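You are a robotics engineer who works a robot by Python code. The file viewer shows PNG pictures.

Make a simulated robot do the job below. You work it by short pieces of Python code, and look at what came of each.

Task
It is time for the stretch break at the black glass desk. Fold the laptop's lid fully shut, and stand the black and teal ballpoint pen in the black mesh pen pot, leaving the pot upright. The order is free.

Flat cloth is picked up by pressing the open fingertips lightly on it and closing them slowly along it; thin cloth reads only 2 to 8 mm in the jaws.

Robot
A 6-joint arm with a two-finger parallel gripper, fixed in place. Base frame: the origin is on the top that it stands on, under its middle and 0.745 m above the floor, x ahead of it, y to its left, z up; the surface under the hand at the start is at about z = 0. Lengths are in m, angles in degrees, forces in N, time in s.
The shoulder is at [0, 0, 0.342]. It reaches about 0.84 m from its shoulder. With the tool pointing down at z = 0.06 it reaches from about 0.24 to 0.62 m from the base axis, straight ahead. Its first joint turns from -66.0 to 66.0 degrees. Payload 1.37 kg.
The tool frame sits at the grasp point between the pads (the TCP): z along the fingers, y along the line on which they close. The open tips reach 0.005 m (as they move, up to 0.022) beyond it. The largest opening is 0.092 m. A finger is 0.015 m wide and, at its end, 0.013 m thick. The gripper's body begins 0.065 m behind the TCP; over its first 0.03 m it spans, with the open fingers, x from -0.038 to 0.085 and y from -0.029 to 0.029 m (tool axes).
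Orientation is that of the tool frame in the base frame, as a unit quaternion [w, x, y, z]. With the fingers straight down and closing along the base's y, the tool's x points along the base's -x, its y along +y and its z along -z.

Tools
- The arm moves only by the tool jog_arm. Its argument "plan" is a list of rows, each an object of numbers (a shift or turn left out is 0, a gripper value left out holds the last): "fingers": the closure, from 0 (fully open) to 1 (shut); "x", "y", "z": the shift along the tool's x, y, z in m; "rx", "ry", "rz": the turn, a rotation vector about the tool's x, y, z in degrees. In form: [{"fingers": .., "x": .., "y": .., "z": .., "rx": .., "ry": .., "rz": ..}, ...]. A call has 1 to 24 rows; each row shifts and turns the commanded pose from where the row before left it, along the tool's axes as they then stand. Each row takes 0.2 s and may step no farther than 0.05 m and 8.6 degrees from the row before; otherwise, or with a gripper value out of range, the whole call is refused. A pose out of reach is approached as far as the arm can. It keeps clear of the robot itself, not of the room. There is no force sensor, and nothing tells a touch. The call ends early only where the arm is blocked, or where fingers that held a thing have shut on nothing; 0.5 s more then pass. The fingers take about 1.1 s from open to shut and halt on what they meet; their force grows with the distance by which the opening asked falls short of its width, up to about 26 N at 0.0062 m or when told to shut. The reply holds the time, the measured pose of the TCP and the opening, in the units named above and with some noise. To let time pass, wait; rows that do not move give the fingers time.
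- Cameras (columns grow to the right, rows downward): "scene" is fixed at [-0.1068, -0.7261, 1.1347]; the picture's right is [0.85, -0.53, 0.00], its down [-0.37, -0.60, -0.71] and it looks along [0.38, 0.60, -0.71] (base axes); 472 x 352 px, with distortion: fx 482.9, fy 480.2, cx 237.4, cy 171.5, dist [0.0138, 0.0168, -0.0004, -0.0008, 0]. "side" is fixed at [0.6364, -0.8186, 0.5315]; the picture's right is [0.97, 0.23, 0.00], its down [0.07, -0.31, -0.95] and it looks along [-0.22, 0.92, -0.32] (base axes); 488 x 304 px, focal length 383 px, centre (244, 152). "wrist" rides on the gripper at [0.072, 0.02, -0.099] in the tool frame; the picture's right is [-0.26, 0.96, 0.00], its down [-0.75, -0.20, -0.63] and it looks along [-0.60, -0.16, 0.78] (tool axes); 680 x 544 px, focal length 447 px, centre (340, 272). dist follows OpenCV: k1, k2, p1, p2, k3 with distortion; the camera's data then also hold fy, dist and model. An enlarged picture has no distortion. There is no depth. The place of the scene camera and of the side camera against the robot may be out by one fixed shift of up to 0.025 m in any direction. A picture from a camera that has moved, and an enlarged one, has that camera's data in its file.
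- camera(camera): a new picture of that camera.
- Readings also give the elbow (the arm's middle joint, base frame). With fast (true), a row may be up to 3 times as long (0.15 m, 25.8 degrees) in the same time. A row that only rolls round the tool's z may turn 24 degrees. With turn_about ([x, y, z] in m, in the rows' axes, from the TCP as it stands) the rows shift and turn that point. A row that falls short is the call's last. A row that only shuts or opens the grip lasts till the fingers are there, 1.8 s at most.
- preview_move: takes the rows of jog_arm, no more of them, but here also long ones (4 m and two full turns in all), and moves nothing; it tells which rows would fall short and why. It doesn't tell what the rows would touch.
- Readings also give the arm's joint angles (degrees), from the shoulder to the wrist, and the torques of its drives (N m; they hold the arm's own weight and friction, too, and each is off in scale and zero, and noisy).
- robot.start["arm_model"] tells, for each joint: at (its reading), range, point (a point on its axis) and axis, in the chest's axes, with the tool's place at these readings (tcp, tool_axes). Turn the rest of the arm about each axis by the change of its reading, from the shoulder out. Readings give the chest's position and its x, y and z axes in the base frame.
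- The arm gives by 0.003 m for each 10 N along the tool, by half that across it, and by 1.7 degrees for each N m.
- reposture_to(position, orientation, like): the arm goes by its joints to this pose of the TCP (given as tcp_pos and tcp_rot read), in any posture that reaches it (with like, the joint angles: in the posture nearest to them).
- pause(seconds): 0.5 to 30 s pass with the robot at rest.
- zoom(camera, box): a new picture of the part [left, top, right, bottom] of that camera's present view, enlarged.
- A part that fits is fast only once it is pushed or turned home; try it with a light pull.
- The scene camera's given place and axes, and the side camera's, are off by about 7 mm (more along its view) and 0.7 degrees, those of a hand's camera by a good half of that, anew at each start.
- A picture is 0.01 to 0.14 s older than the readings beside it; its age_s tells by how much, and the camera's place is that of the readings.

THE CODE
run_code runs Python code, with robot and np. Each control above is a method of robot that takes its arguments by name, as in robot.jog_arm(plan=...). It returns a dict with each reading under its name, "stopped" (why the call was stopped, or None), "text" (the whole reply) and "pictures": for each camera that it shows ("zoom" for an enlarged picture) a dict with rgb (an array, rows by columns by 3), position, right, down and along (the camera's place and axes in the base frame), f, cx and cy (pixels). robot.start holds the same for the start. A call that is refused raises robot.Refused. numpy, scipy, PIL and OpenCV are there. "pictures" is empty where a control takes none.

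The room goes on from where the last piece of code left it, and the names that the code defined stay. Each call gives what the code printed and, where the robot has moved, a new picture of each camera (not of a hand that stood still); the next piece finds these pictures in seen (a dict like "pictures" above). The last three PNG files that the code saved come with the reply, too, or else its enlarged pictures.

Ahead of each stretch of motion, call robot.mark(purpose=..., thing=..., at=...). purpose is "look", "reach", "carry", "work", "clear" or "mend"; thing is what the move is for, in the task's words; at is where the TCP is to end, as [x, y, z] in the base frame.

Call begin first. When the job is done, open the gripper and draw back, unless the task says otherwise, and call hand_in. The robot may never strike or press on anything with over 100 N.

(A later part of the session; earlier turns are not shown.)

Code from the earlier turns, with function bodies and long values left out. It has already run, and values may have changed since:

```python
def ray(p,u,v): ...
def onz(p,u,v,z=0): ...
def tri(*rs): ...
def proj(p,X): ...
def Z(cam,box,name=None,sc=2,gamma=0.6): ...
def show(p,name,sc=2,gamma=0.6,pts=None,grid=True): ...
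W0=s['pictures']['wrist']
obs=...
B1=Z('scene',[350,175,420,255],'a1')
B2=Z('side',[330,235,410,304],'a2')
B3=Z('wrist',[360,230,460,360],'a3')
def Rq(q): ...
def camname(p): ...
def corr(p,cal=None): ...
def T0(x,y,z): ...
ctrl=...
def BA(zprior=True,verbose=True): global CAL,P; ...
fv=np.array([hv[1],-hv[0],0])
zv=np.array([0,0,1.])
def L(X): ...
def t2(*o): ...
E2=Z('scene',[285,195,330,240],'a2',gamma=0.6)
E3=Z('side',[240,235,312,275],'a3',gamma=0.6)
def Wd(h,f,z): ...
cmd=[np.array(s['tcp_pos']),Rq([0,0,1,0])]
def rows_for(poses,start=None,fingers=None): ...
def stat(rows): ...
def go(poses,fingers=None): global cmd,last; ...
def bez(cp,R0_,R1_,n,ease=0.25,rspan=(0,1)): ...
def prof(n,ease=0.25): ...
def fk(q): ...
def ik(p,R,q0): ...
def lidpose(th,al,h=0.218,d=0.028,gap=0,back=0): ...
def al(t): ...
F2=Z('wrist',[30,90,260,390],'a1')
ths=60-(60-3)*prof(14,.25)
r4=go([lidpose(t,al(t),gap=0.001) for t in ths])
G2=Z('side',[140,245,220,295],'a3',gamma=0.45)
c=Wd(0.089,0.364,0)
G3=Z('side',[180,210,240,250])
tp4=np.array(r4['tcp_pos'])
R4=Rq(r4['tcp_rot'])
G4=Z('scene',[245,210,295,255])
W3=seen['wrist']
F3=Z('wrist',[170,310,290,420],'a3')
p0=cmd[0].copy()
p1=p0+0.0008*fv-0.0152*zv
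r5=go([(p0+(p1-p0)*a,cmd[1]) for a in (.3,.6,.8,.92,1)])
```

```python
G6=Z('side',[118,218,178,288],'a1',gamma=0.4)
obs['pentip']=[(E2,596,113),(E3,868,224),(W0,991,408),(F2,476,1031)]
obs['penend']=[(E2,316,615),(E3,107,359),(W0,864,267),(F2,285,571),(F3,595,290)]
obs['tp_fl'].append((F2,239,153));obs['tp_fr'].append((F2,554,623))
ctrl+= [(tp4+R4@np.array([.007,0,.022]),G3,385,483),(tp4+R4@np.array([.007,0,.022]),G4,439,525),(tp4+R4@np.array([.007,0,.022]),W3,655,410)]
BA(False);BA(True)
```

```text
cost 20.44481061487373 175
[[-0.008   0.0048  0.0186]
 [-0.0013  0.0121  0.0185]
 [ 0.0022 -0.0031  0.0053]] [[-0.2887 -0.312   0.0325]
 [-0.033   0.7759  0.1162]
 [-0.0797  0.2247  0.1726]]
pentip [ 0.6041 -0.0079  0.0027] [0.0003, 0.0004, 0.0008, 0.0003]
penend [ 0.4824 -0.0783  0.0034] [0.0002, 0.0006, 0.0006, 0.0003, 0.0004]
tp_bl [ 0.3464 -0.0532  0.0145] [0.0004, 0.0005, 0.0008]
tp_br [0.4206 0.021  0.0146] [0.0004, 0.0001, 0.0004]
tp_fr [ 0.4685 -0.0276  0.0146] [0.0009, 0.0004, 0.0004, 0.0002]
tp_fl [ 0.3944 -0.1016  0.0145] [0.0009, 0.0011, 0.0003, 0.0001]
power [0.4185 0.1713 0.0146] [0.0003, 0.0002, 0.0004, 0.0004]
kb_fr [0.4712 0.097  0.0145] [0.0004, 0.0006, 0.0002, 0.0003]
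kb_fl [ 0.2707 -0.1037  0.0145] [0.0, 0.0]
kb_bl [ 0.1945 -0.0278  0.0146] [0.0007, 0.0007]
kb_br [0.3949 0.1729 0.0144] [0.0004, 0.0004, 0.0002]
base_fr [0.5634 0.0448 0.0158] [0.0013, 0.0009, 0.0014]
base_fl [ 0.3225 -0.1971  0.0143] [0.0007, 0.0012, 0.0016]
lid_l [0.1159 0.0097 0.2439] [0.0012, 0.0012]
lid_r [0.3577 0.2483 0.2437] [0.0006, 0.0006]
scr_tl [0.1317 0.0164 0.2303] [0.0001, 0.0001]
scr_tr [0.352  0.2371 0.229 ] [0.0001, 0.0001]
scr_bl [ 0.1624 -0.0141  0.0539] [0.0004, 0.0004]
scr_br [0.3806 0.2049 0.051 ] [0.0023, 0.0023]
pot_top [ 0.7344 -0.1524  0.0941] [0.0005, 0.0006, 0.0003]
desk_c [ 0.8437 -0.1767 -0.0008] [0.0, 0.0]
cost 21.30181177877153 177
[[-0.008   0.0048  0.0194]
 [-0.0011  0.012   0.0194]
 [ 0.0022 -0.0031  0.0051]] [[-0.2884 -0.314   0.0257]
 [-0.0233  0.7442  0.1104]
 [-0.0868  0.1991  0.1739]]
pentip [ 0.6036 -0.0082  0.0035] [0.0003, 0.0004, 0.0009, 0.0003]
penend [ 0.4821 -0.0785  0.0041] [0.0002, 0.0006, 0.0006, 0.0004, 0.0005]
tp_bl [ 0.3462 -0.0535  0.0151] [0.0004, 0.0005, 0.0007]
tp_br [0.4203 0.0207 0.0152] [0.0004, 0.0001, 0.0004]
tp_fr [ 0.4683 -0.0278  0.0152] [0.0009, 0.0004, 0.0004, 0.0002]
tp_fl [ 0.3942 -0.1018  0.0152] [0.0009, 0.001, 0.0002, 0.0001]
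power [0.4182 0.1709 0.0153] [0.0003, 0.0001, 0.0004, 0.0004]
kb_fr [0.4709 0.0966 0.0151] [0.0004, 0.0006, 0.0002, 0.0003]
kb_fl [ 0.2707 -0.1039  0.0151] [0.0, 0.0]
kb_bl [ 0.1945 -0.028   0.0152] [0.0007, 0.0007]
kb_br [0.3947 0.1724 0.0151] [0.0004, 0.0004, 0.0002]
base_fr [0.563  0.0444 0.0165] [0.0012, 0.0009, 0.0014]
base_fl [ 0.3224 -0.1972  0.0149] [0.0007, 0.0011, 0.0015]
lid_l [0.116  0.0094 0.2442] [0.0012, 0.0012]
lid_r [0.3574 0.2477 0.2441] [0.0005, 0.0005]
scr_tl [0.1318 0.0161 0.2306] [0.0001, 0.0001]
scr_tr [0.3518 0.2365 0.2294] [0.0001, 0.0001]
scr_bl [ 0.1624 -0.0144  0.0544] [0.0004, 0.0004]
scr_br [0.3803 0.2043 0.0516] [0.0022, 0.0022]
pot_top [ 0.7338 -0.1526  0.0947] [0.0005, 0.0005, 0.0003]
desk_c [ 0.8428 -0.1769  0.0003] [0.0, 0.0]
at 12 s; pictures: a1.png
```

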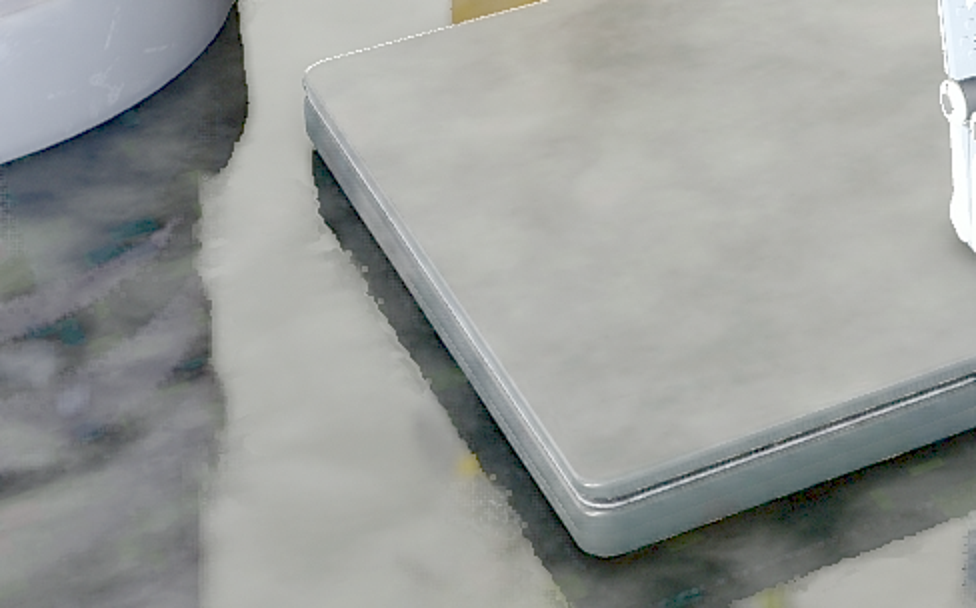

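```python
pe=onz(corr(F3),595/2,290/2,0.0055);pt=onz(corr(F2),476/2,1031/2,0.005)
print(pe,pt,onz(corr(F2),285/2,571/2,0.0055))
pe=(pe+P['penend'])/2;pt=(pt+P['pentip'])/2;pe[2]=pt[2]=0.0055
pd_=(pt-pe);PL=np.linalg.norm(pd_);pd_/=PL;print(PL,np.degrees(np.arctan2(pd_[1],pd_[0])))
def grasp(beta,sg=0.061,clear=0.0012):
    b=np.radians(beta);z=np.sin(b)*pd_-np.cos(b)*zv;x=-np.cos(b)*pd_-np.sin(b)*zv
    R=np.array([x,np.cross(z,x),z]).T
    tipc=pe+sg*pd_;tipc[2]=clear+0.007*np.sin(b)
    return tipc-0.022*z,R
pot=P['pot_top'].copy()
def place(beta,az,G,ztip=0.008):
    b=np.radians(beta);a=np.array([np.cos(np.radians(az)),np.sin(np.radians(az)),0])
    z=np.cos(b)*a-np.sin(b)*zv;x=np.sin(b)*a+np.cos(b)*zv
    R=np.array([x,np.cross(z,x),z]).T
    tl=G[1].T@(pt-G[0])
    return np.array([pot[0],pot[1],ztip])-R@tl,R
for beta in (0,15,25,35):
    G=grasp(beta);q=r5['joint angles']
    path=bez([cmd[0],cmd[0]+0.06*zv,G[0]-0.09*G[1][:,2],G[0]],cmd[1],G[1],12,rspan=(.1,.8))
    qs=[]
    for p,R in path: q,e=ik(p,R,q);qs.append(q)
    print(beta,G[0],np.array(qs)[:,4:].round(0).tolist())
    for az in (-32,-22,-12,-2,8,18):
        Pp=place(beta,az,G)
        for q0 in ([12,60,0,60,-140,30,-30],[12,60,0,60,0,-30,-170]):
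            qq,e=ik(*Pp,q0);print('   ',az,qq.round(0),round(e,3),end='')
        print()
```

```text
[ 0.4797 -0.0792  0.0055] [ 0.602  -0.0086  0.005 ] [ 0.4814 -0.0783  0.0055]
0.14078086144948437 30.01103883180556
0 [ 0.5337 -0.0483  0.0232] [[-0.0, 9.0, -56.0], [-0.0, 12.0, -56.0], [-0.0, 15.0, -53.0], [-0.0, 19.0, -50.0], [-0.0, 23.0, -47.0], [-0.0, 27.0, -44.0], [-0.0, 31.0, -41.0], [-0.0, 33.0, -38.0], [-0.0, 35.0, -35.0], [-0.0, 36.0, -35.0], [-0.0, 36.0, -35.0], [-0.0, 35.0, -35.0]]
    -32 [   4.   94.    0.   48. -146.   56.  -21.] 0.0    -32 [   4.   94.    0.   47.   34.  -56. -201.] 0.0
    -22 [   8.   91.    0.   54. -163.   57.  -10.] 0.0    -22 [   8.   91.    0.   54.   17.  -57. -190.] 0.0
    -12 [  12.   91.    0.   56. -180.   57.   -0.] 0.0    -12 [  12.   91.    0.   56.    0.  -57. -180.] 0.0
    -2 [  16.   91.    0.   54. -196.   57.    9.] 0.0    -2 [  16.   91.    0.   54.  -16.  -57. -171.] 0.0
    8 [  19.   94.    0.   48. -213.   56.   20.] 0.0    8 [  19.   94.    0.   48.  -33.  -56. -160.] 0.0
    18 [  22.   98.    0.   35. -231.   56.   34.] 0.0    18 [  22.   98.    0.   35.  -51.  -56. -146.] 0.0
15 [ 0.5288 -0.0512  0.0243] [[-0.0, 9.0, -56.0], [-0.0, 11.0, -56.0], [6.0, 13.0, -60.0], [12.0, 15.0, -63.0], [16.0, 16.0, -65.0], [21.0, 17.0, -67.0], [25.0, 17.0, -68.0], [30.0, 17.0, -70.0], [36.0, 17.0, -73.0], [35.0, 17.0, -72.0], [34.0, 17.0, -71.0], [35.0, 17.0, -71.0]]
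    -32 [   4.   85.    0.   56. -138.   42.  -26.] 0.0    -32 [   4.   85.    0.   56.   42.  -42. -206.] 0.0
    -22 [   8.   83.    0.   61. -159.   41.  -12.] 0.0    -22 [   8.   83.    0.   61.   21.  -41. -192.] 0.0
    -12 [  12.   82.    0.   63. -180.   41.   -0.] 0.0    -12 [  12.   82.    0.   63.    1.  -41. -180.] 0.0
    -2 [  15.   83.    0.   62. -200.   41.   12.] 0.0    -2 [  15.   83.    0.   62.  -20.  -41. -168.] 0.0
    8 [  19.   85.    0.   56. -221.   42.   25.] 0.0    8 [  19.   85.    0.   56.  -41.  -42. -155.] 0.0
    18 [  22.   88.    0.   47. -241.   45.   40.] 0.0    18 [  22.   88.    0.   47.  -61.  -45. -140.] 0.0
25 [ 0.5257 -0.053   0.0241] [[-0.0, 9.0, -56.0], [-0.0, 11.0, -56.0], [12.0, 11.0, -67.0], [25.0, 12.0, -78.0], [37.0, 13.0, -88.0], [50.0, 13.0, -98.0], [64.0, 14.0, -109.0], [78.0, 15.0, -121.0], [91.0, 17.0, -131.0], [89.0, 17.0, -129.0], [89.0, 16.0, -128.0], [89.0, 16.0, -128.0]]
    -32 [   5.   81.    0.   57. -127.   31.  -36.] 0.0    -32 [   5.   81.    0.   56.   53.  -31. -216.] 0.0
    -22 [   8.   79.    0.   62. -153.   28.  -19.] 0.0    -22 [   8.   79.    0.   62.   27.  -28. -199.] 0.0
    -12 [  12.   79.    0.   63. -179.   27.   -0.] 0.0    -12 [  12.   79.    0.   63.    1.  -27. -180.] 0.0
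    -2 [  15.   79.    0.   62. -206.   28.   18.] 0.0    -2 [  15.   79.    0.   62.  -26.  -28. -162.] 0.0
    8 [  18.   81.    0.   57. -232.   31.   35.] 0.0    8 [  18.   81.    0.   57.  -52.  -31. -145.] 0.0
    18 [  21.   85.    0.   48. -254.   36.   52.] 0.0    18 [  21.   85.    0.   48.  -74.  -36. -128.] 0.0
35 [ 0.5228 -0.0546  0.0232] [[-0.0, 9.0, -56.0], [-0.0, 11.0, -56.0], [19.0, 10.0, -75.0], [44.0, 11.0, -97.0], [66.0, 12.0, -118.0], [84.0, 15.0, -134.0], [99.0, 19.0, -147.0], [110.0, 23.0, -155.0], [117.0, 28.0, -161.0], [117.0, 27.0, -159.0], [117.0, 27.0, -158.0], [117.0, 27.0, -158.0]]
    -32 [   6.   79.    0.   53. -101.   22.  -63.] 0.0    -32 [   6.   79.    0.   53.   79.  -22. -243.] 0.0
    -22 [   9.   77.    0.   58. -131.   14.  -41.] 0.0    -22 [   9.   77.    0.   58.   50.  -14. -221.] 0.0
    -12 [  12.   77.    0.   59. -179.   11.   -1.] 0.0    -12 [  12.   77.    0.   59.    1.  -11. -181.] 0.0
    -2 [  15.   77.    0.   58. -228.   14.   39.] 0.0    -2 [  15.   77.    0.   58.  -48.  -14. -141.] 0.0
    8 [  18.   79.    0.   53. -258.   21.   62.] 0.0    8 [  18.   79.    0.   53.  -78.  -21. -118.] 0.0
    18 [  20.   83.    0.   44. -278.   31.   75.] 0.0    18 [  20.   83.    0.   44.  -98.  -31. -105.] 0.0
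at 12 s; pictures: none, as the robot has not moved
```

```python
for n,p,pp in (('scene',B1,[(362,165),(620,200),(470,89),(510,272)]),('side',B2,[(299,175),(701,232),(450,90),(550,313)]),('wrist',B3,[(493,890),(963,850),(750,708),(700,1033)])):
    X=np.array([onz(corr(p),u/2,v/2,pot[2]) for u,v in pp]);print(n,np.linalg.norm(X-pot,axis=1))
print('clip end',(onz(corr(E3),396/2,346/2,.003)-pe)@pd_,'teal end',(onz(corr(E3),320/2,318/2,.008)-pe)@pd_)
for beta in (15,20):
    G=grasp(beta);qg,_=ik(*G,[6,60,0,85,50,16,-90]);print(qg.round(0))
    for az in (-32,-42):
        Pp=place(beta+6,az,G,ztip=0.125)
        path=bez([G[0],G[0]+0.2*zv,Pp[0]+[-.08,.04,.02],Pp[0]],G[1],Pp[1],24,ease=.15,rspan=(.08,1))
        q=qg;qs=[]
        for p,R in path: q,e=ik(p,R,q);qs.append(q)
        print(beta,az,stat(rows_for(path,G)),np.array(qs)[:,3:].round(0).astype(int).tolist())
        print(ik(*place(beta+6,az,G),q))
```

```text
scene [0.041  0.0411 0.0401 0.0401]
side [0.0412 0.0404 0.0428 0.0386]
wrist [0.0404 0.0406 0.0394 0.042 ]
clip end 0.04975978948334587 teal end 0.03771567727418477
[  9.  67.   0.  87.  35.  17. -71.]
15 -32 (24, np.float64(0.01646472896831284), np.float64(6.935394050059448)) [[88, 34, 17, -71], [88, 33, 17, -70], [89, 31, 18, -68], [89, 18, 18, -59], [90, 4, 19, -50], [90, -8, 20, -43], [90, -18, 22, -38], [89, -27, 24, -35], [89, -35, 27, -33], [88, -41, 29, -32], [87, -47, 31, -33], [86, -53, 32, -34], [84, -59, 34, -35], [83, -64, 35, -36], [81, -70, 35, -38], [79, -76, 35, -39], [78, -83, 35, -40], [76, -90, 35, -41], [74, -97, 34, -41], [71, -104, 33, -41], [69, -112, 33, -41], [67, -118, 32, -41], [65, -122, 31, -41], [64, -124, 31, -41]]
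(array([   5.1394,   83.9573,    0.    ,   52.9926, -130.8097,   33.8466,
        -33.5957]), np.float64(2.6521613120631195e-09))
15 -42 (24, np.float64(0.01648041868400193), np.float64(6.586395649905948)) [[88, 34, 17, -71], [88, 33, 17, -70], [89, 31, 18, -68], [89, 18, 19, -58], [89, 4, 20, -49], [89, -7, 22, -42], [88, -17, 25, -38], [87, -25, 28, -35], [86, -31, 31, -34], [85, -37, 33, -34], [83, -42, 36, -35], [82, -47, 38, -37], [80, -51, 40, -39], [77, -56, 41, -41], [75, -61, 42, -43], [73, -66, 43, -45], [71, -71, 43, -47], [68, -77, 43, -49], [66, -82, 42, -51], [63, -88, 41, -53], [61, -94, 40, -54], [58, -99, 39, -55], [57, -102, 38, -56], [56, -104, 38, -56]]
(array([   2.4041,   87.779 ,    0.    ,   43.034 , -108.5013,   38.8465,
        -50.2379]), np.float64(1.1280889620796947e-08))
[  10.   67.    0.   91.   62.   15. -100.]
20 -32 (24, np.float64(0.016549987915403443), np.float64(6.935398392342)) [[91, 61, 15, -98], [92, 58, 15, -96], [92, 55, 16, -93], [93, 41, 14, -83], [93, 23, 14, -70], [93, 6, 15, -58], [93, -8, 16, -49], [92, -19, 19, -43], [91, -28, 21, -40], [90, -36, 23, -39], [89, -42, 25, -39], [87, -47, 27, -40], [86, -53, 29, -42], [84, -58, 30, -44], [81, -63, 31, -45], [79, -69, 31, -47], [77, -75, 31, -49], [75, -81, 31, -50], [72, -87, 30, -51], [70, -94, 29, -52], [67, -101, 28, -53], [65, -106, 27, -53], [63, -110, 26, -53], [62, -112, 26, -53]]
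(array([   5.4481,   82.4436,    0.    ,   52.443 , -122.6065,   28.466 ,
        -41.6012]), np.float64(4.327266062058363e-09))
20 -42 (24, np.float64(0.01656396389756993), np.float64(6.586386116126202)) [[91, 61, 15, -98], [92, 58, 15, -96], [92, 55, 16, -93], [93, 39, 15, -81], [92, 21, 15, -67], [92, 5, 17, -56], [91, -8, 19, -48], [90, -18, 22, -43], [89, -25, 25, -41], [88, -32, 28, -40], [86, -37, 31, -41], [83, -42, 33, -42], [81, -46, 35, -44], [79, -51, 37, -47], [76, -55, 38, -49], [73, -60, 39, -52], [71, -64, 39, -54], [68, -69, 39, -57], [65, -74, 39, -59], [62, -79, 38, -61], [59, -85, 37, -63], [57, -89, 36, -65], [55, -92, 35, -66], [54, -93, 35, -66]]
(array([  2.8273,  86.2201,   0.    ,  42.7537, -99.7536,  35.1589,
       -58.4726]), np.float64(1.0516506050258025e-08))
at 12 s; pictures: none, as the robot has not moved
```

```python
G=grasp(15,sg=0.060)
pg=G[0]-0.028*G[1][:,2]
path=bez([cmd[0],cmd[0]+0.055*zv,pg-0.045*G[1][:,2],pg],cmd[1],G[1],10,rspan=(.1,.85))
print(stat(rows_for(path)),[p.round(3).tolist() for p,_ in path])
robot.mark(purpose='reach',thing='black and teal ballpoint pen',at=G[0].round(4).tolist())
r6=go(path,fingers=[1,1]+[0.63]*8)
W4=seen['wrist']
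F4=Z('wrist',[230,90,430,340],'a1')
H1=Z('side',[235,215,315,275],'a2');H2=Z('scene',[275,185,335,245],'a3')
```

```text
(10, np.float64(0.021217912244139384), np.float64(3.5114764164664414)) [[0.385, -0.074, 0.049], [0.391, -0.073, 0.061], [0.408, -0.072, 0.074], [0.428, -0.069, 0.081], [0.449, -0.067, 0.083], [0.47, -0.064, 0.082], [0.49, -0.062, 0.078], [0.509, -0.058, 0.069], [0.519, -0.056, 0.058], [0.522, -0.055, 0.051]]
time: 13.8
tcp_pos: [0.5219, -0.0552, 0.0522]
tcp_rot: [0.127, -0.257, 0.957, 0.033]
width: 0.0341
joint angles: [9.4, 62.9, 0.0, 90.8, 33.8, 17.1, -71.1]
joint torques: [-0.09, -13.84, -0.14, -2.06, 0.14, -0.1, -0.02]
elbow: [0.3279, -0.0538, 0.4764]
joints allow a turn about the tool's z of: [240.0, -100.0]
chest position: [-0.001, -0.0002, 0.3424]
chest axes: [[1.0, 0.0, 0.0], [0.0, 1.0, 0.0], [0.0, 0.0, 1.0]]
err [0.0002 0.0001 0.0009] [ 0.1076 -0.0862 -0.0671]
at 14 s; pictures: scene, wrist, side, a1.png, a2.png, a3.png
```

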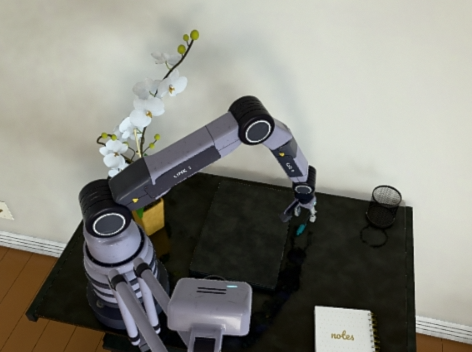

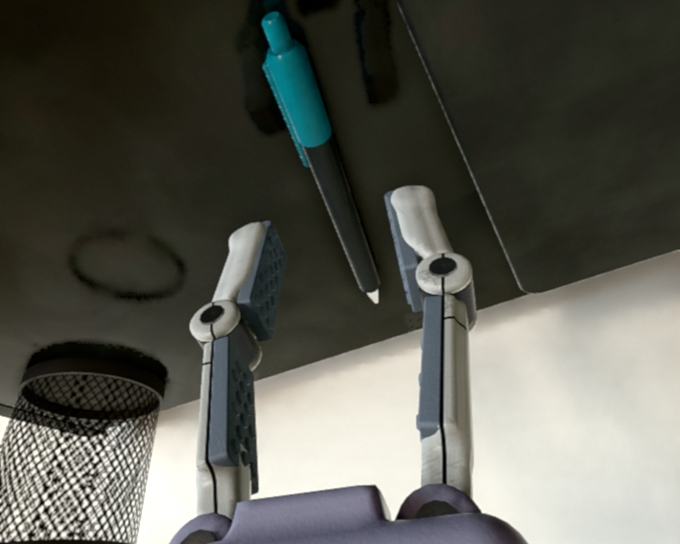

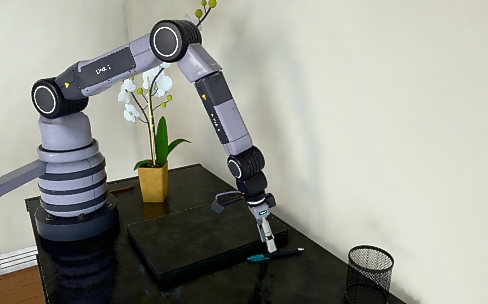

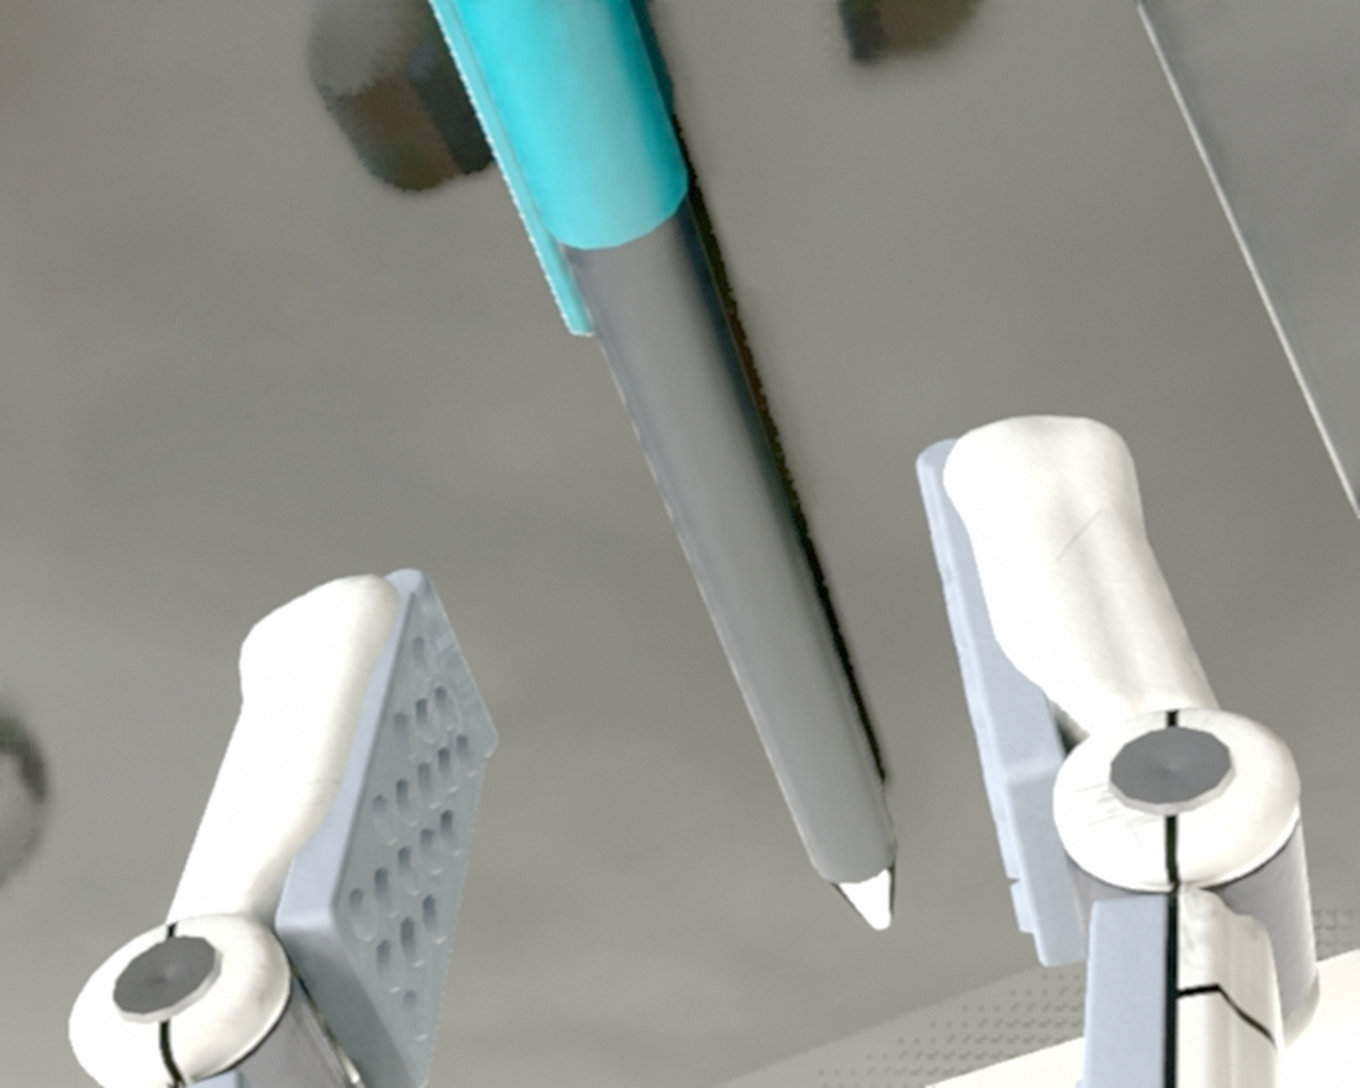

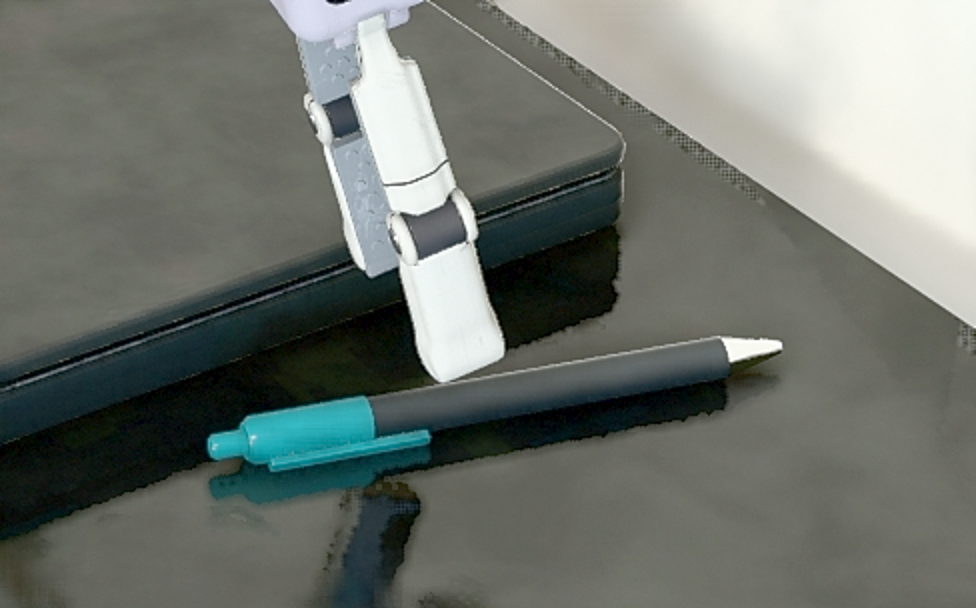

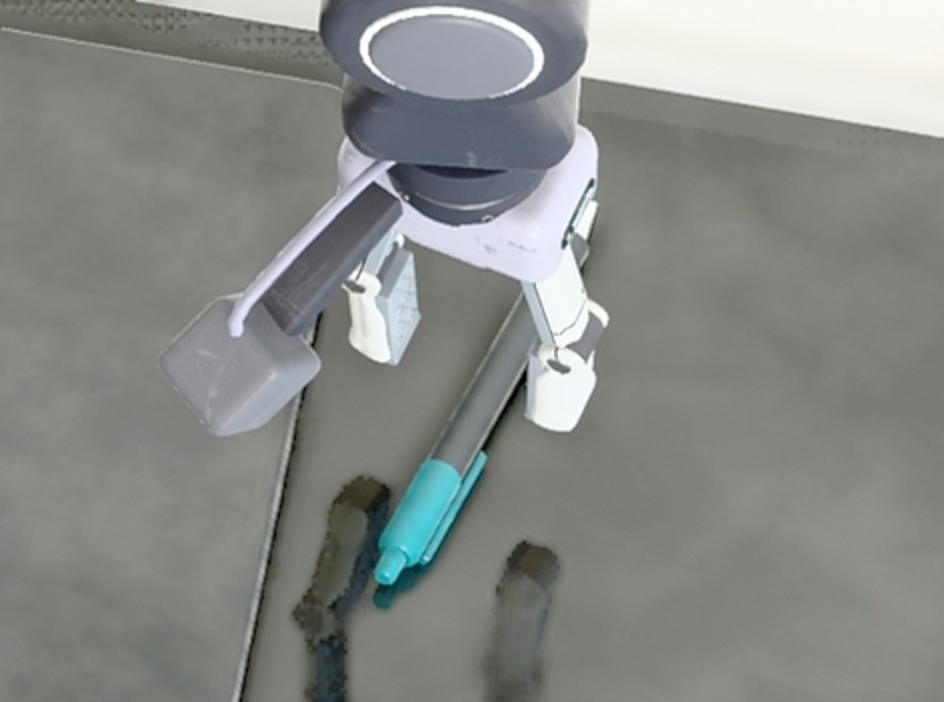

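```python
tp6=np.array(r6['tcp_pos']);R6=Rq(r6['tcp_rot'])
c=tp6+R6@np.array([.007,.017,.021]);cm=c*[1,1,-1]
print(c)
for p in (H1,H2): print(proj(corr(p),c)*2,proj(corr(p),cm)*2)
print(proj(corr(F4),c)*2,proj(corr(F4),cm)*2)
for n,X in (('end',onz(corr(W4),271,16,.0055)),('tip',onz(corr(F4),881/2,924/2,.0055)),('mid',onz(corr(F4),714/2,420/2,.0055)),('clip',onz(corr(F4),580/2,335/2,.004))):
    print(n,X,G[1].T@(X-G[0]))
print('dia',np.linalg.norm(onz(corr(F4),642/2,440/2,.0055)-onz(corr(F4),755/2,398/2,.0055)))
```

```text
[ 0.5123 -0.0412  0.0301]
[375.3248 274.4293] [370.3926 498.4601]
[399.1907 361.5165] [379.1538 510.6759]
[890.2845 451.2827] [802.7508 -51.3956]
end [ 0.3461 -0.1142  0.0055] [ 0.1872  0.0367 -0.0307]
tip [ 0.6024 -0.0076  0.0055] [-0.0787  0.0009  0.0405]
mid [ 0.5334 -0.0457  0.0055] [-0.0026  0.0025  0.0201]
clip [ 0.5284 -0.0576  0.004 ] [ 0.0078 -0.0054  0.0189]
dia 0.009905021939082072
at 14 s; pictures: none, as the robot has not moved
```

```python
W4=seen['wrist']
G=grasp(15,sg=0.0605,clear=0.0007);G=(G[0]+0.001*G[1][:,1],G[1])
p0=cmd[0].copy()
r7=go([(p0+(G[0]-p0)*a,G[1]) for a in (.25,.6,.85,.96,1,1)],fingers=[.63]*5+[1.0])
H1=Z('side',[235,225,315,280],'a2');H2=Z('wrist',[230,90,430,340],'a3')
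```

```text
time: 15.8
tcp_pos: [0.5284, -0.0495, 0.0253]
tcp_rot: [0.128, -0.257, 0.957, 0.033]
width: 0.0101
joint angles: [8.8, 67.1, 0.0, 87.6, 35.5, 16.1, -72.3]
joint torques: [-0.06, -13.55, -0.13, -2.15, 0.05, -0.03, -0.02]
elbow: [0.3394, -0.0511, 0.4533]
joints allow a turn about the tool's z of: [240.0, -100.0]
chest position: [-0.001, -0.0002, 0.3424]
chest axes: [[1.0, 0.0, 0.0], [0.0, 1.0, 0.0], [0.0, 0.0, 1.0]]
err [0.0005 0.001  0.0015] [ 0.137  -0.1959 -0.071 ]
at 16 s; pictures: scene, wrist, side, a2.png, a3.png
```

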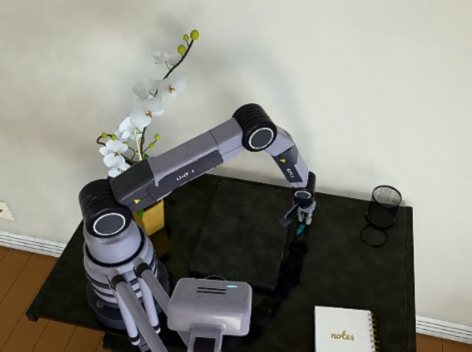

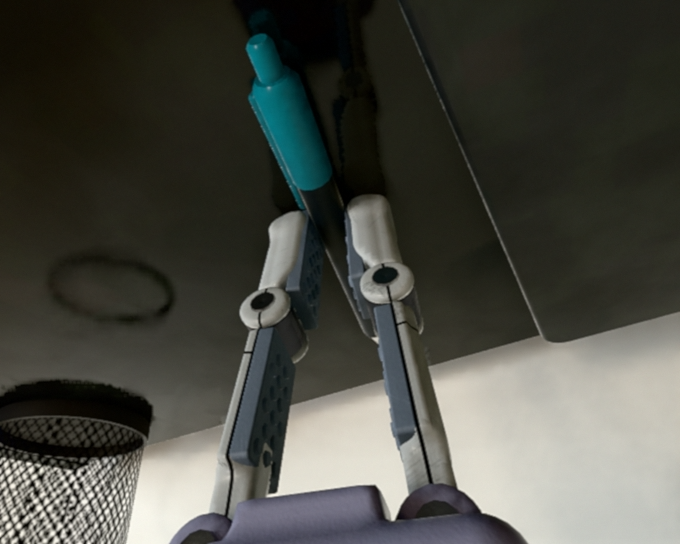

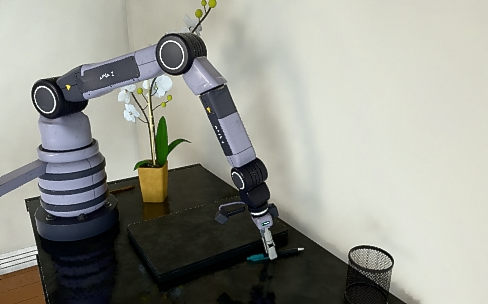

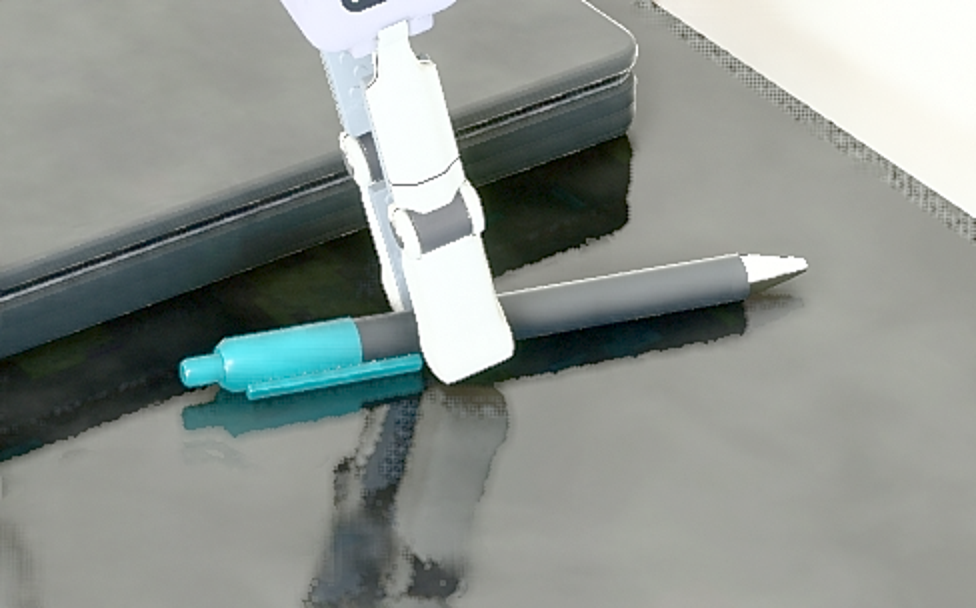

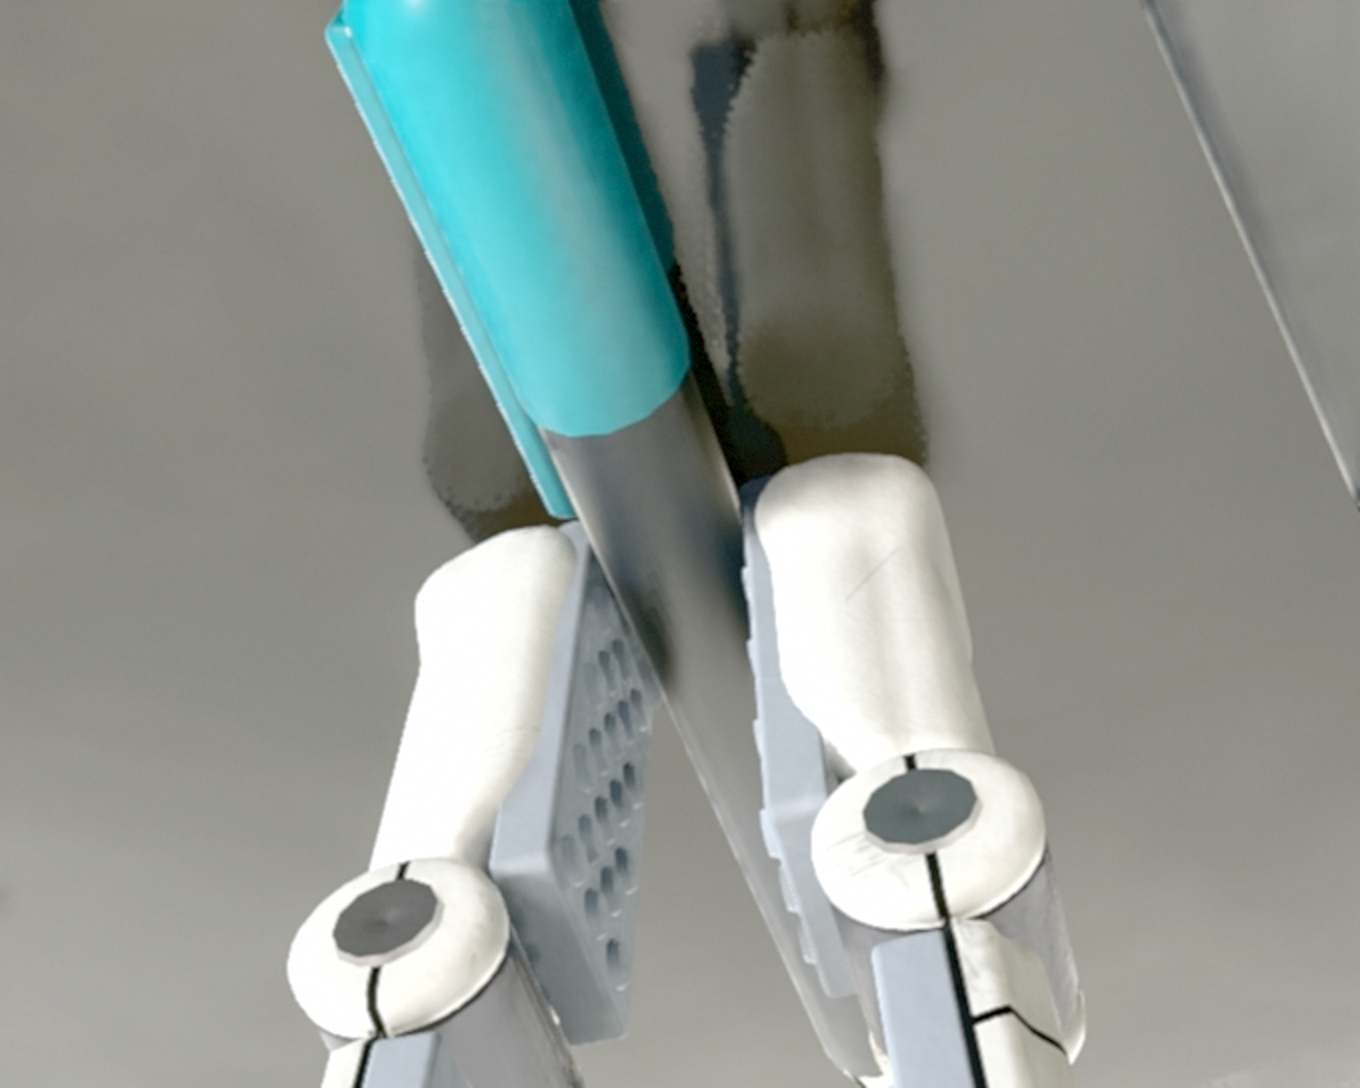

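```python
W5=seen['wrist']
tl=G[1].T@(pt-np.array(r7['tcp_pos']));el=G[1].T@(pe-np.array(r7['tcp_pos']))
print(tl,el)
def place2(beta,az,tip):
    b=np.radians(beta);a=np.array([np.cos(np.radians(az)),np.sin(np.radians(az)),0])
    z=np.cos(b)*a-np.sin(b)*zv;x=np.sin(b)*a+np.cos(b)*zv
    R=np.array([x,np.cross(z,x),z]).T
    return tip-R@tl,R
AZ=-32;av=np.array([np.cos(np.radians(AZ)),np.sin(np.radians(AZ)),0])
Pp=place2(21,AZ,np.array([pot[0],pot[1],0.122])-0.006*av)
path=bez([G[0],G[0]+0.19*zv,Pp[0]+[-.09,.04,.02],Pp[0]],G[1],Pp[1],24,ease=.15,rspan=(.06,1))
print(stat(rows_for(path)));print(robot.preview_move(plan=rows_for(path))['text'])
for p,R in path:
    t=p+R@tl;print(L(t),round(np.linalg.norm((t-pot)[:2]),3),'end',L(p+R@el),'cam',L(p+R@np.array([.085,.022,-.11])))
ang=np.linspace(0,2*np.pi,24)
show(corr(W5),'a1',pts=[np.array([pot[0]+.041*np.cos(a),pot[1]+.041*np.sin(a),0]) for a in ang]+[pe,pt])
```

```text
[-0.077  -0.0016  0.0411] [ 0.059  -0.0016  0.0047]
(24, np.float64(0.01610364554999892), np.float64(6.787836107339363))
every row is in reach
[0.4181 0.4337 0.009 ] 0.194 end [0.2822 0.3969 0.009 ] cam [0.2355 0.3598 0.113 ]
[0.4181 0.4338 0.0176] 0.194 end [0.2822 0.3971 0.0176] cam [0.2355 0.3599 0.1216]
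[0.4185 0.4325 0.0285] 0.196 end [0.2817 0.3994 0.0306] cam [0.2361 0.3615 0.1349]
[0.419  0.4286 0.0403] 0.2 end [0.2803 0.4062 0.0492] cam [0.2379 0.3657 0.1538]
[0.4191 0.4255 0.0521] 0.203 end [0.2798 0.4137 0.0685] cam [0.2404 0.3703 0.1732]
[0.4188 0.4236 0.0635] 0.205 end [0.2802 0.4219 0.0881] cam [0.2436 0.3755 0.1925]
[0.4181 0.423  0.0744] 0.205 end [0.2815 0.4309 0.1078] cam [0.2475 0.3811 0.2115]
[0.4171 0.4241 0.0849] 0.204 end [0.2839 0.4407 0.1274] cam [0.2521 0.3875 0.23  ]
[0.416  0.4269 0.0949] 0.201 end [0.2874 0.4514 0.1466] cam [0.2573 0.3947 0.2479]
[0.4147 0.4317 0.1041] 0.196 end [0.2919 0.4631 0.1653] cam [0.2633 0.4028 0.2649]
[0.4134 0.4385 0.1124] 0.189 end [0.2975 0.4758 0.183 ] cam [0.2699 0.4119 0.2807]
[0.4122 0.4475 0.1195] 0.18 end [0.3042 0.4895 0.1994] cam [0.2772 0.422  0.2949]
[0.4111 0.4585 0.1252] 0.169 end [0.3119 0.504  0.2142] cam [0.2851 0.4331 0.3072]
[0.41   0.4714 0.1294] 0.156 end [0.3204 0.519  0.227 ] cam [0.2934 0.4449 0.3174]
[0.4091 0.4858 0.1321] 0.142 end [0.3297 0.5343 0.2378] cam [0.302  0.4571 0.3253]
[0.4083 0.5015 0.1334] 0.126 end [0.3397 0.5495 0.2465] cam [0.3109 0.4695 0.3311]
[0.4076 0.5182 0.1335] 0.11 end [0.35   0.5644 0.2533] cam [0.3197 0.4819 0.3349]
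[0.4071 0.5357 0.1326] 0.092 end [0.3608 0.5788 0.2583] cam [0.3286 0.4941 0.3369]
[0.4067 0.5538 0.131 ] 0.074 end [0.3717 0.5926 0.2617] cam [0.3373 0.5061 0.3372]
[0.4066 0.5724 0.1289] 0.056 end [0.3828 0.6058 0.2635] cam [0.3458 0.5177 0.3361]
[0.4068 0.591  0.1264] 0.037 end [0.3936 0.6179 0.264 ] cam [0.3539 0.5288 0.3337]
[0.4072 0.6056 0.1244] 0.022 end [0.402  0.6269 0.2634] cam [0.3599 0.5371 0.331 ]
[0.4077 0.6159 0.1229] 0.012 end [0.4078 0.6329 0.2626] cam [0.3641 0.543  0.3288]
[0.408 0.622 0.122] 0.006 end [0.4112 0.6364 0.262 ] cam [0.3665 0.5463 0.3274]
at 16 s; pictures: scene, wrist, side, a1.png
```

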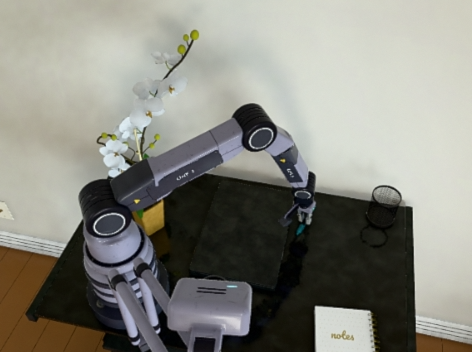

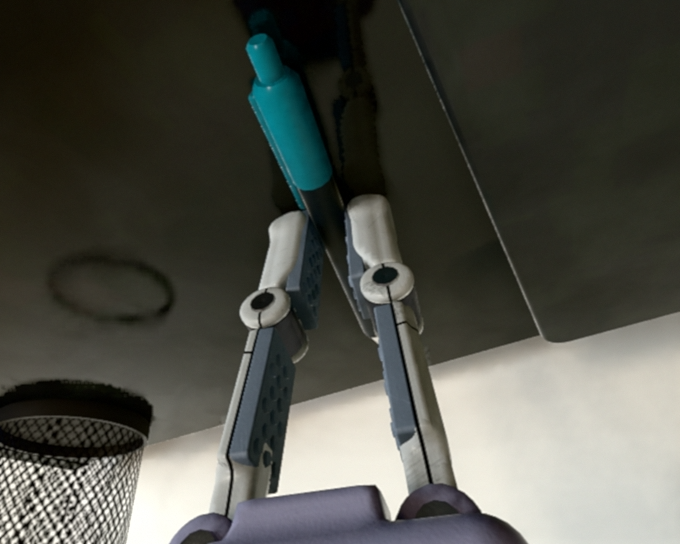

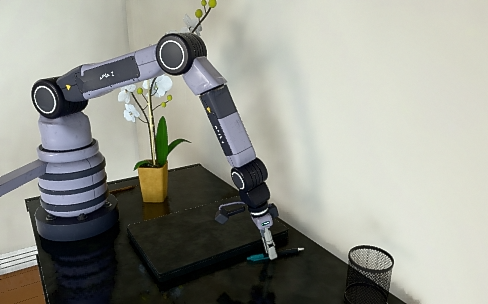

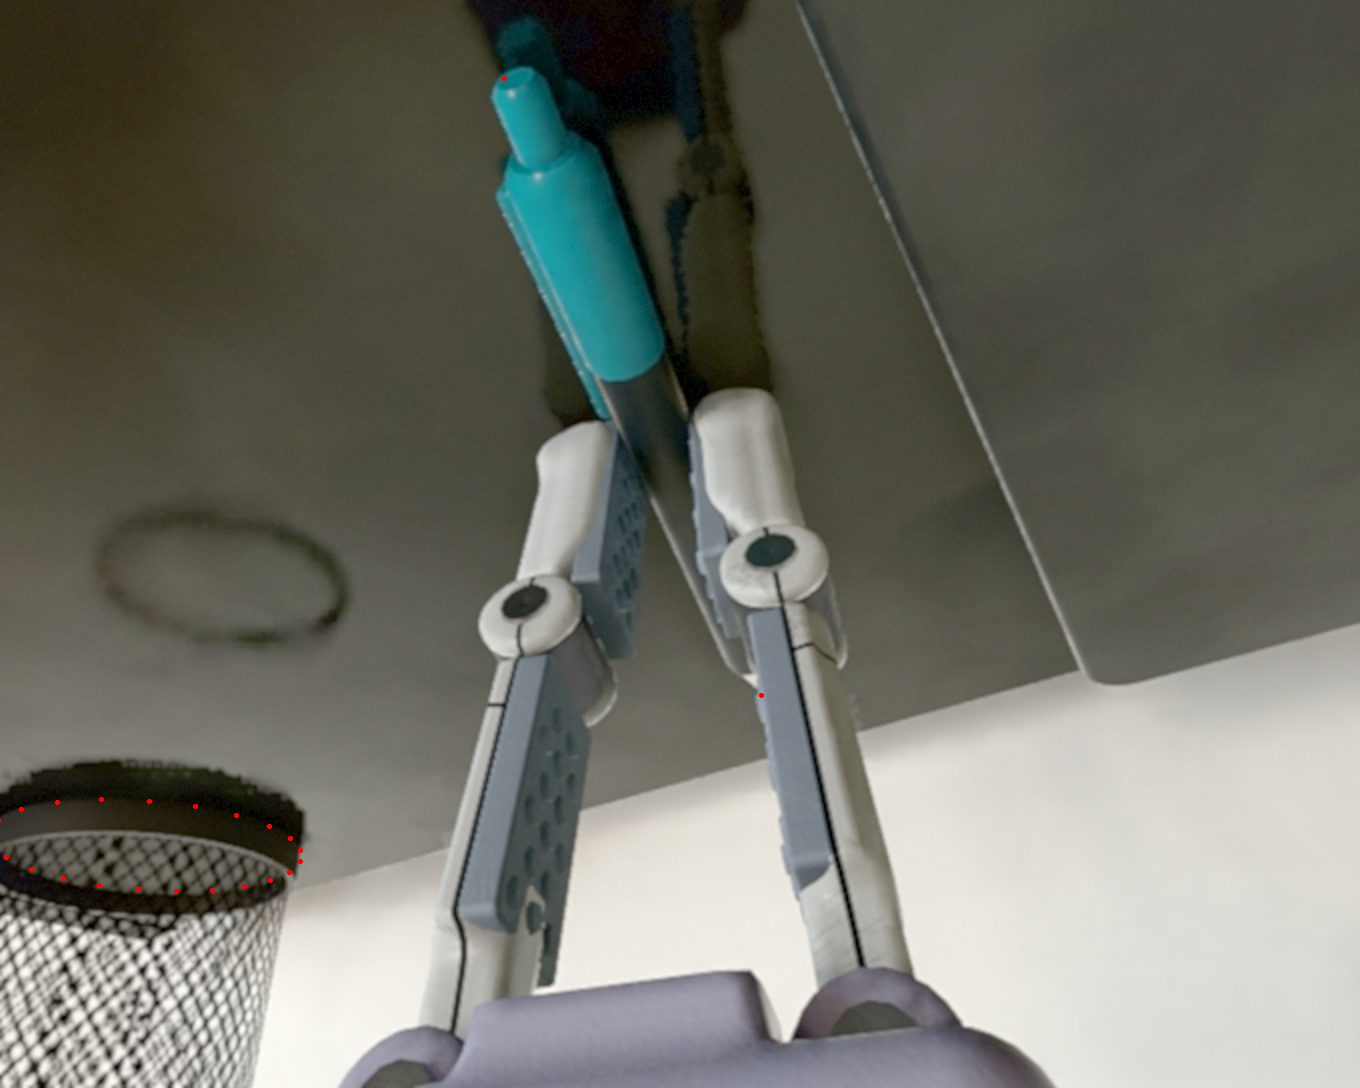

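```python
Pf=place2(21,AZ,np.array([pot[0],pot[1],0.014])-0.006*av)
robot.mark(purpose='carry',thing='black and teal ballpoint pen',at=Pf[0].round(4).tolist())
r8=go(path)
H1=Z('side',[310,160,430,304],'a2');H2=Z('scene',[340,135,440,245],'a3')
```

```text
time: 20.9
tcp_pos: [0.7191, -0.1441, 0.2101]
tcp_rot: [0.157, 0.792, -0.229, 0.544]
width: 0.0101
joint angles: [4.9, 67.4, 0.0, 66.1, -126.3, 31.7, -38.8]
joint torques: [0.12, -15.4, -0.1, -3.72, -0.32, 0.73, 0.03]
elbow: [0.3418, -0.0305, 0.4529]
joints allow a turn about the tool's z of: [210.0, -130.0]
chest position: [-0.001, -0.0002, 0.3424]
chest axes: [[1.0, 0.0, 0.0], [0.0, 1.0, 0.0], [0.0, 0.0, 1.0]]
err [0.0004 0.001  0.0015] [-0.2101 -0.0397  0.1092]
at 21 s; pictures: scene, wrist, side, a2.png, a3.png
```

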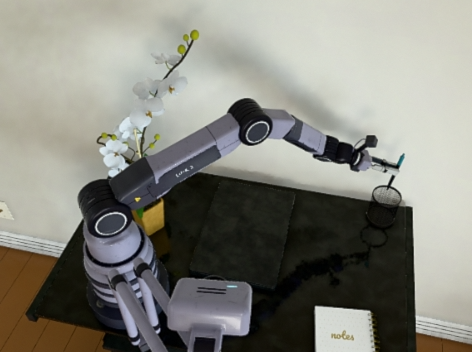

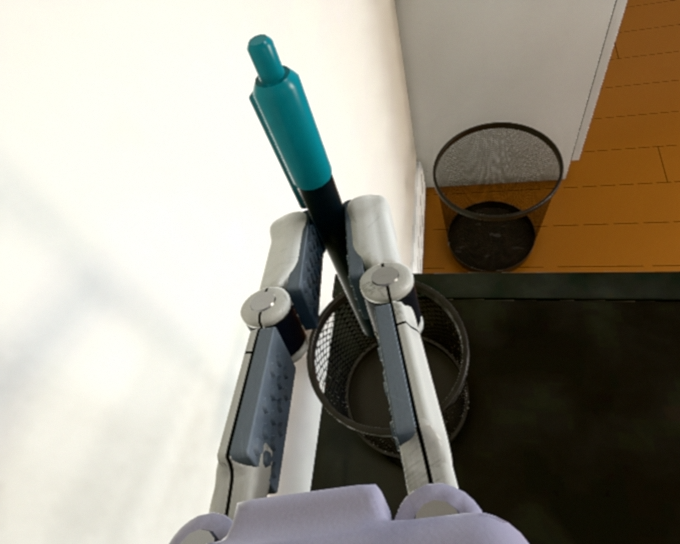

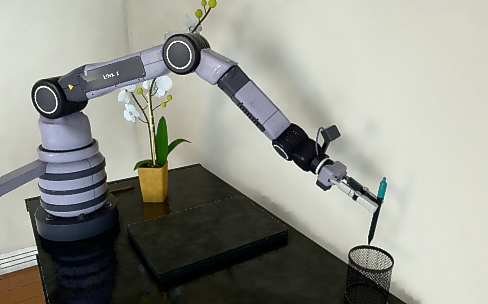

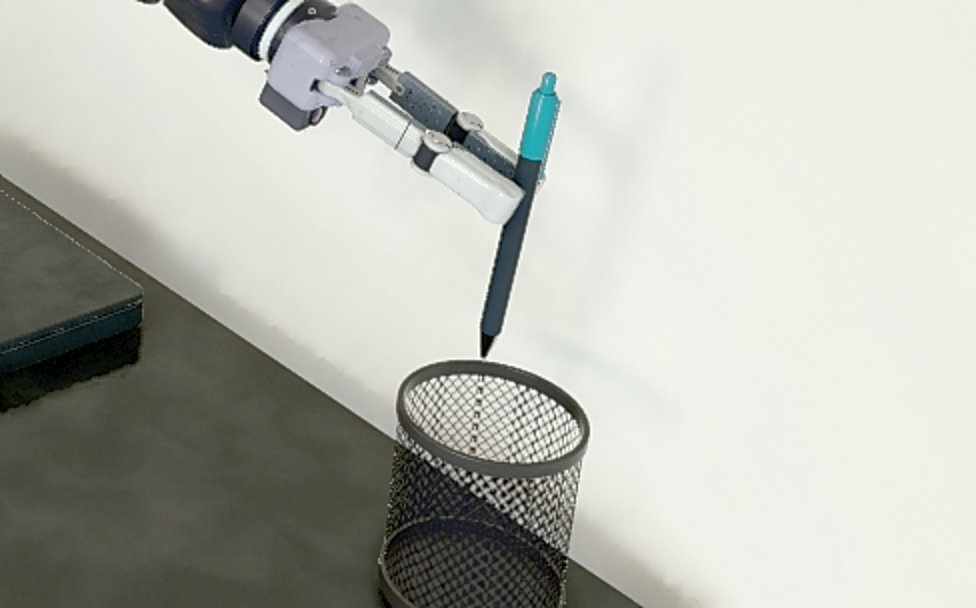

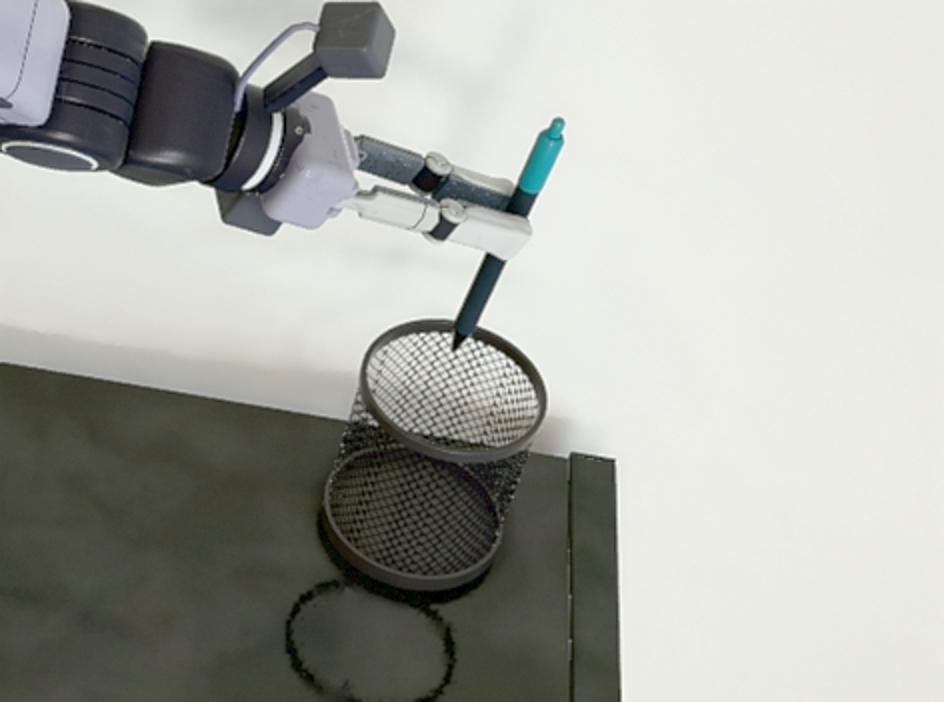

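```python
tipm,e1=t2((H1,484,358),(H2,455,350));endm,e2=t2((H1,550,74),(H2,560,121))
print(tipm,e1,endm,e2,cmd[0]+cmd[1]@tl,pot)
print(t2((H1,438,140),(H2,455,208)),cmd[1].T@(t2((H1,438,140),(H2,455,208))[0]-cmd[0]))
def fpts(w):
    o=[]
    for sg in (-1,1):
        for z in np.linspace(-.065,.022,30):
            hx=.0095 if -.03<z<-.013 else .008
            for x in (-hx,hx):
                for y in np.linspace(w/2,w/2+.016,4): o.append([x,sg*y,z])
    for y in np.linspace(-.029,.029,5): o.append([-.038,y,-.065])
    return np.array(o)
def clr(p,R,w):
    X=p+fpts(w)@R.T;r=np.linalg.norm(X[:,:2]-pot[:2],axis=1)
    dr=np.maximum(np.abs(r-.0395)-.0018,0);dz=np.maximum(X[:,2]-pot[2]-.001,0)
    return np.hypot(dr,dz).min()
for b,off in ((21,.006),(21,0),(25,.006),(27,.008),(30,.012)):
    print(b,off,[(zt,round(clr(*place2(b,AZ,np.array([pot[0],pot[1],zt])-off*av),.024),4)) for zt in (.018,.014,.01,.006)])
```

```text
[ 0.727  -0.1522  0.1215] [0.0002, 0.0002] [ 0.7375 -0.1596  0.2604] [0.0004, 0.0004] [ 0.7287 -0.1495  0.122 ] [ 0.7338 -0.1526  0.0947]
(array([ 0.698 , -0.1511,  0.2235]), [0.0, 0.0]) [ 0.0088  0.016  -0.0188]
21 0.006 [(0.018, np.float64(0.0024)), (0.014, np.float64(0.0)), (0.01, np.float64(0.0)), (0.006, np.float64(0.0))]
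21 0 [(0.018, np.float64(0.0043)), (0.014, np.float64(0.001)), (0.01, np.float64(0.0)), (0.006, np.float64(0.0))]
25 0.006 [(0.018, np.float64(0.005)), (0.014, np.float64(0.0019)), (0.01, np.float64(0.0)), (0.006, np.float64(0.0))]
27 0.008 [(0.018, np.float64(0.0055)), (0.014, np.float64(0.0026)), (0.01, np.float64(0.0)), (0.006, np.float64(0.0))]
30 0.012 [(0.018, np.float64(0.0058)), (0.014, np.float64(0.0032)), (0.01, np.float64(0.0003)), (0.006, np.float64(0.0))]
at 21 s; pictures: none, as the robot has not moved
```

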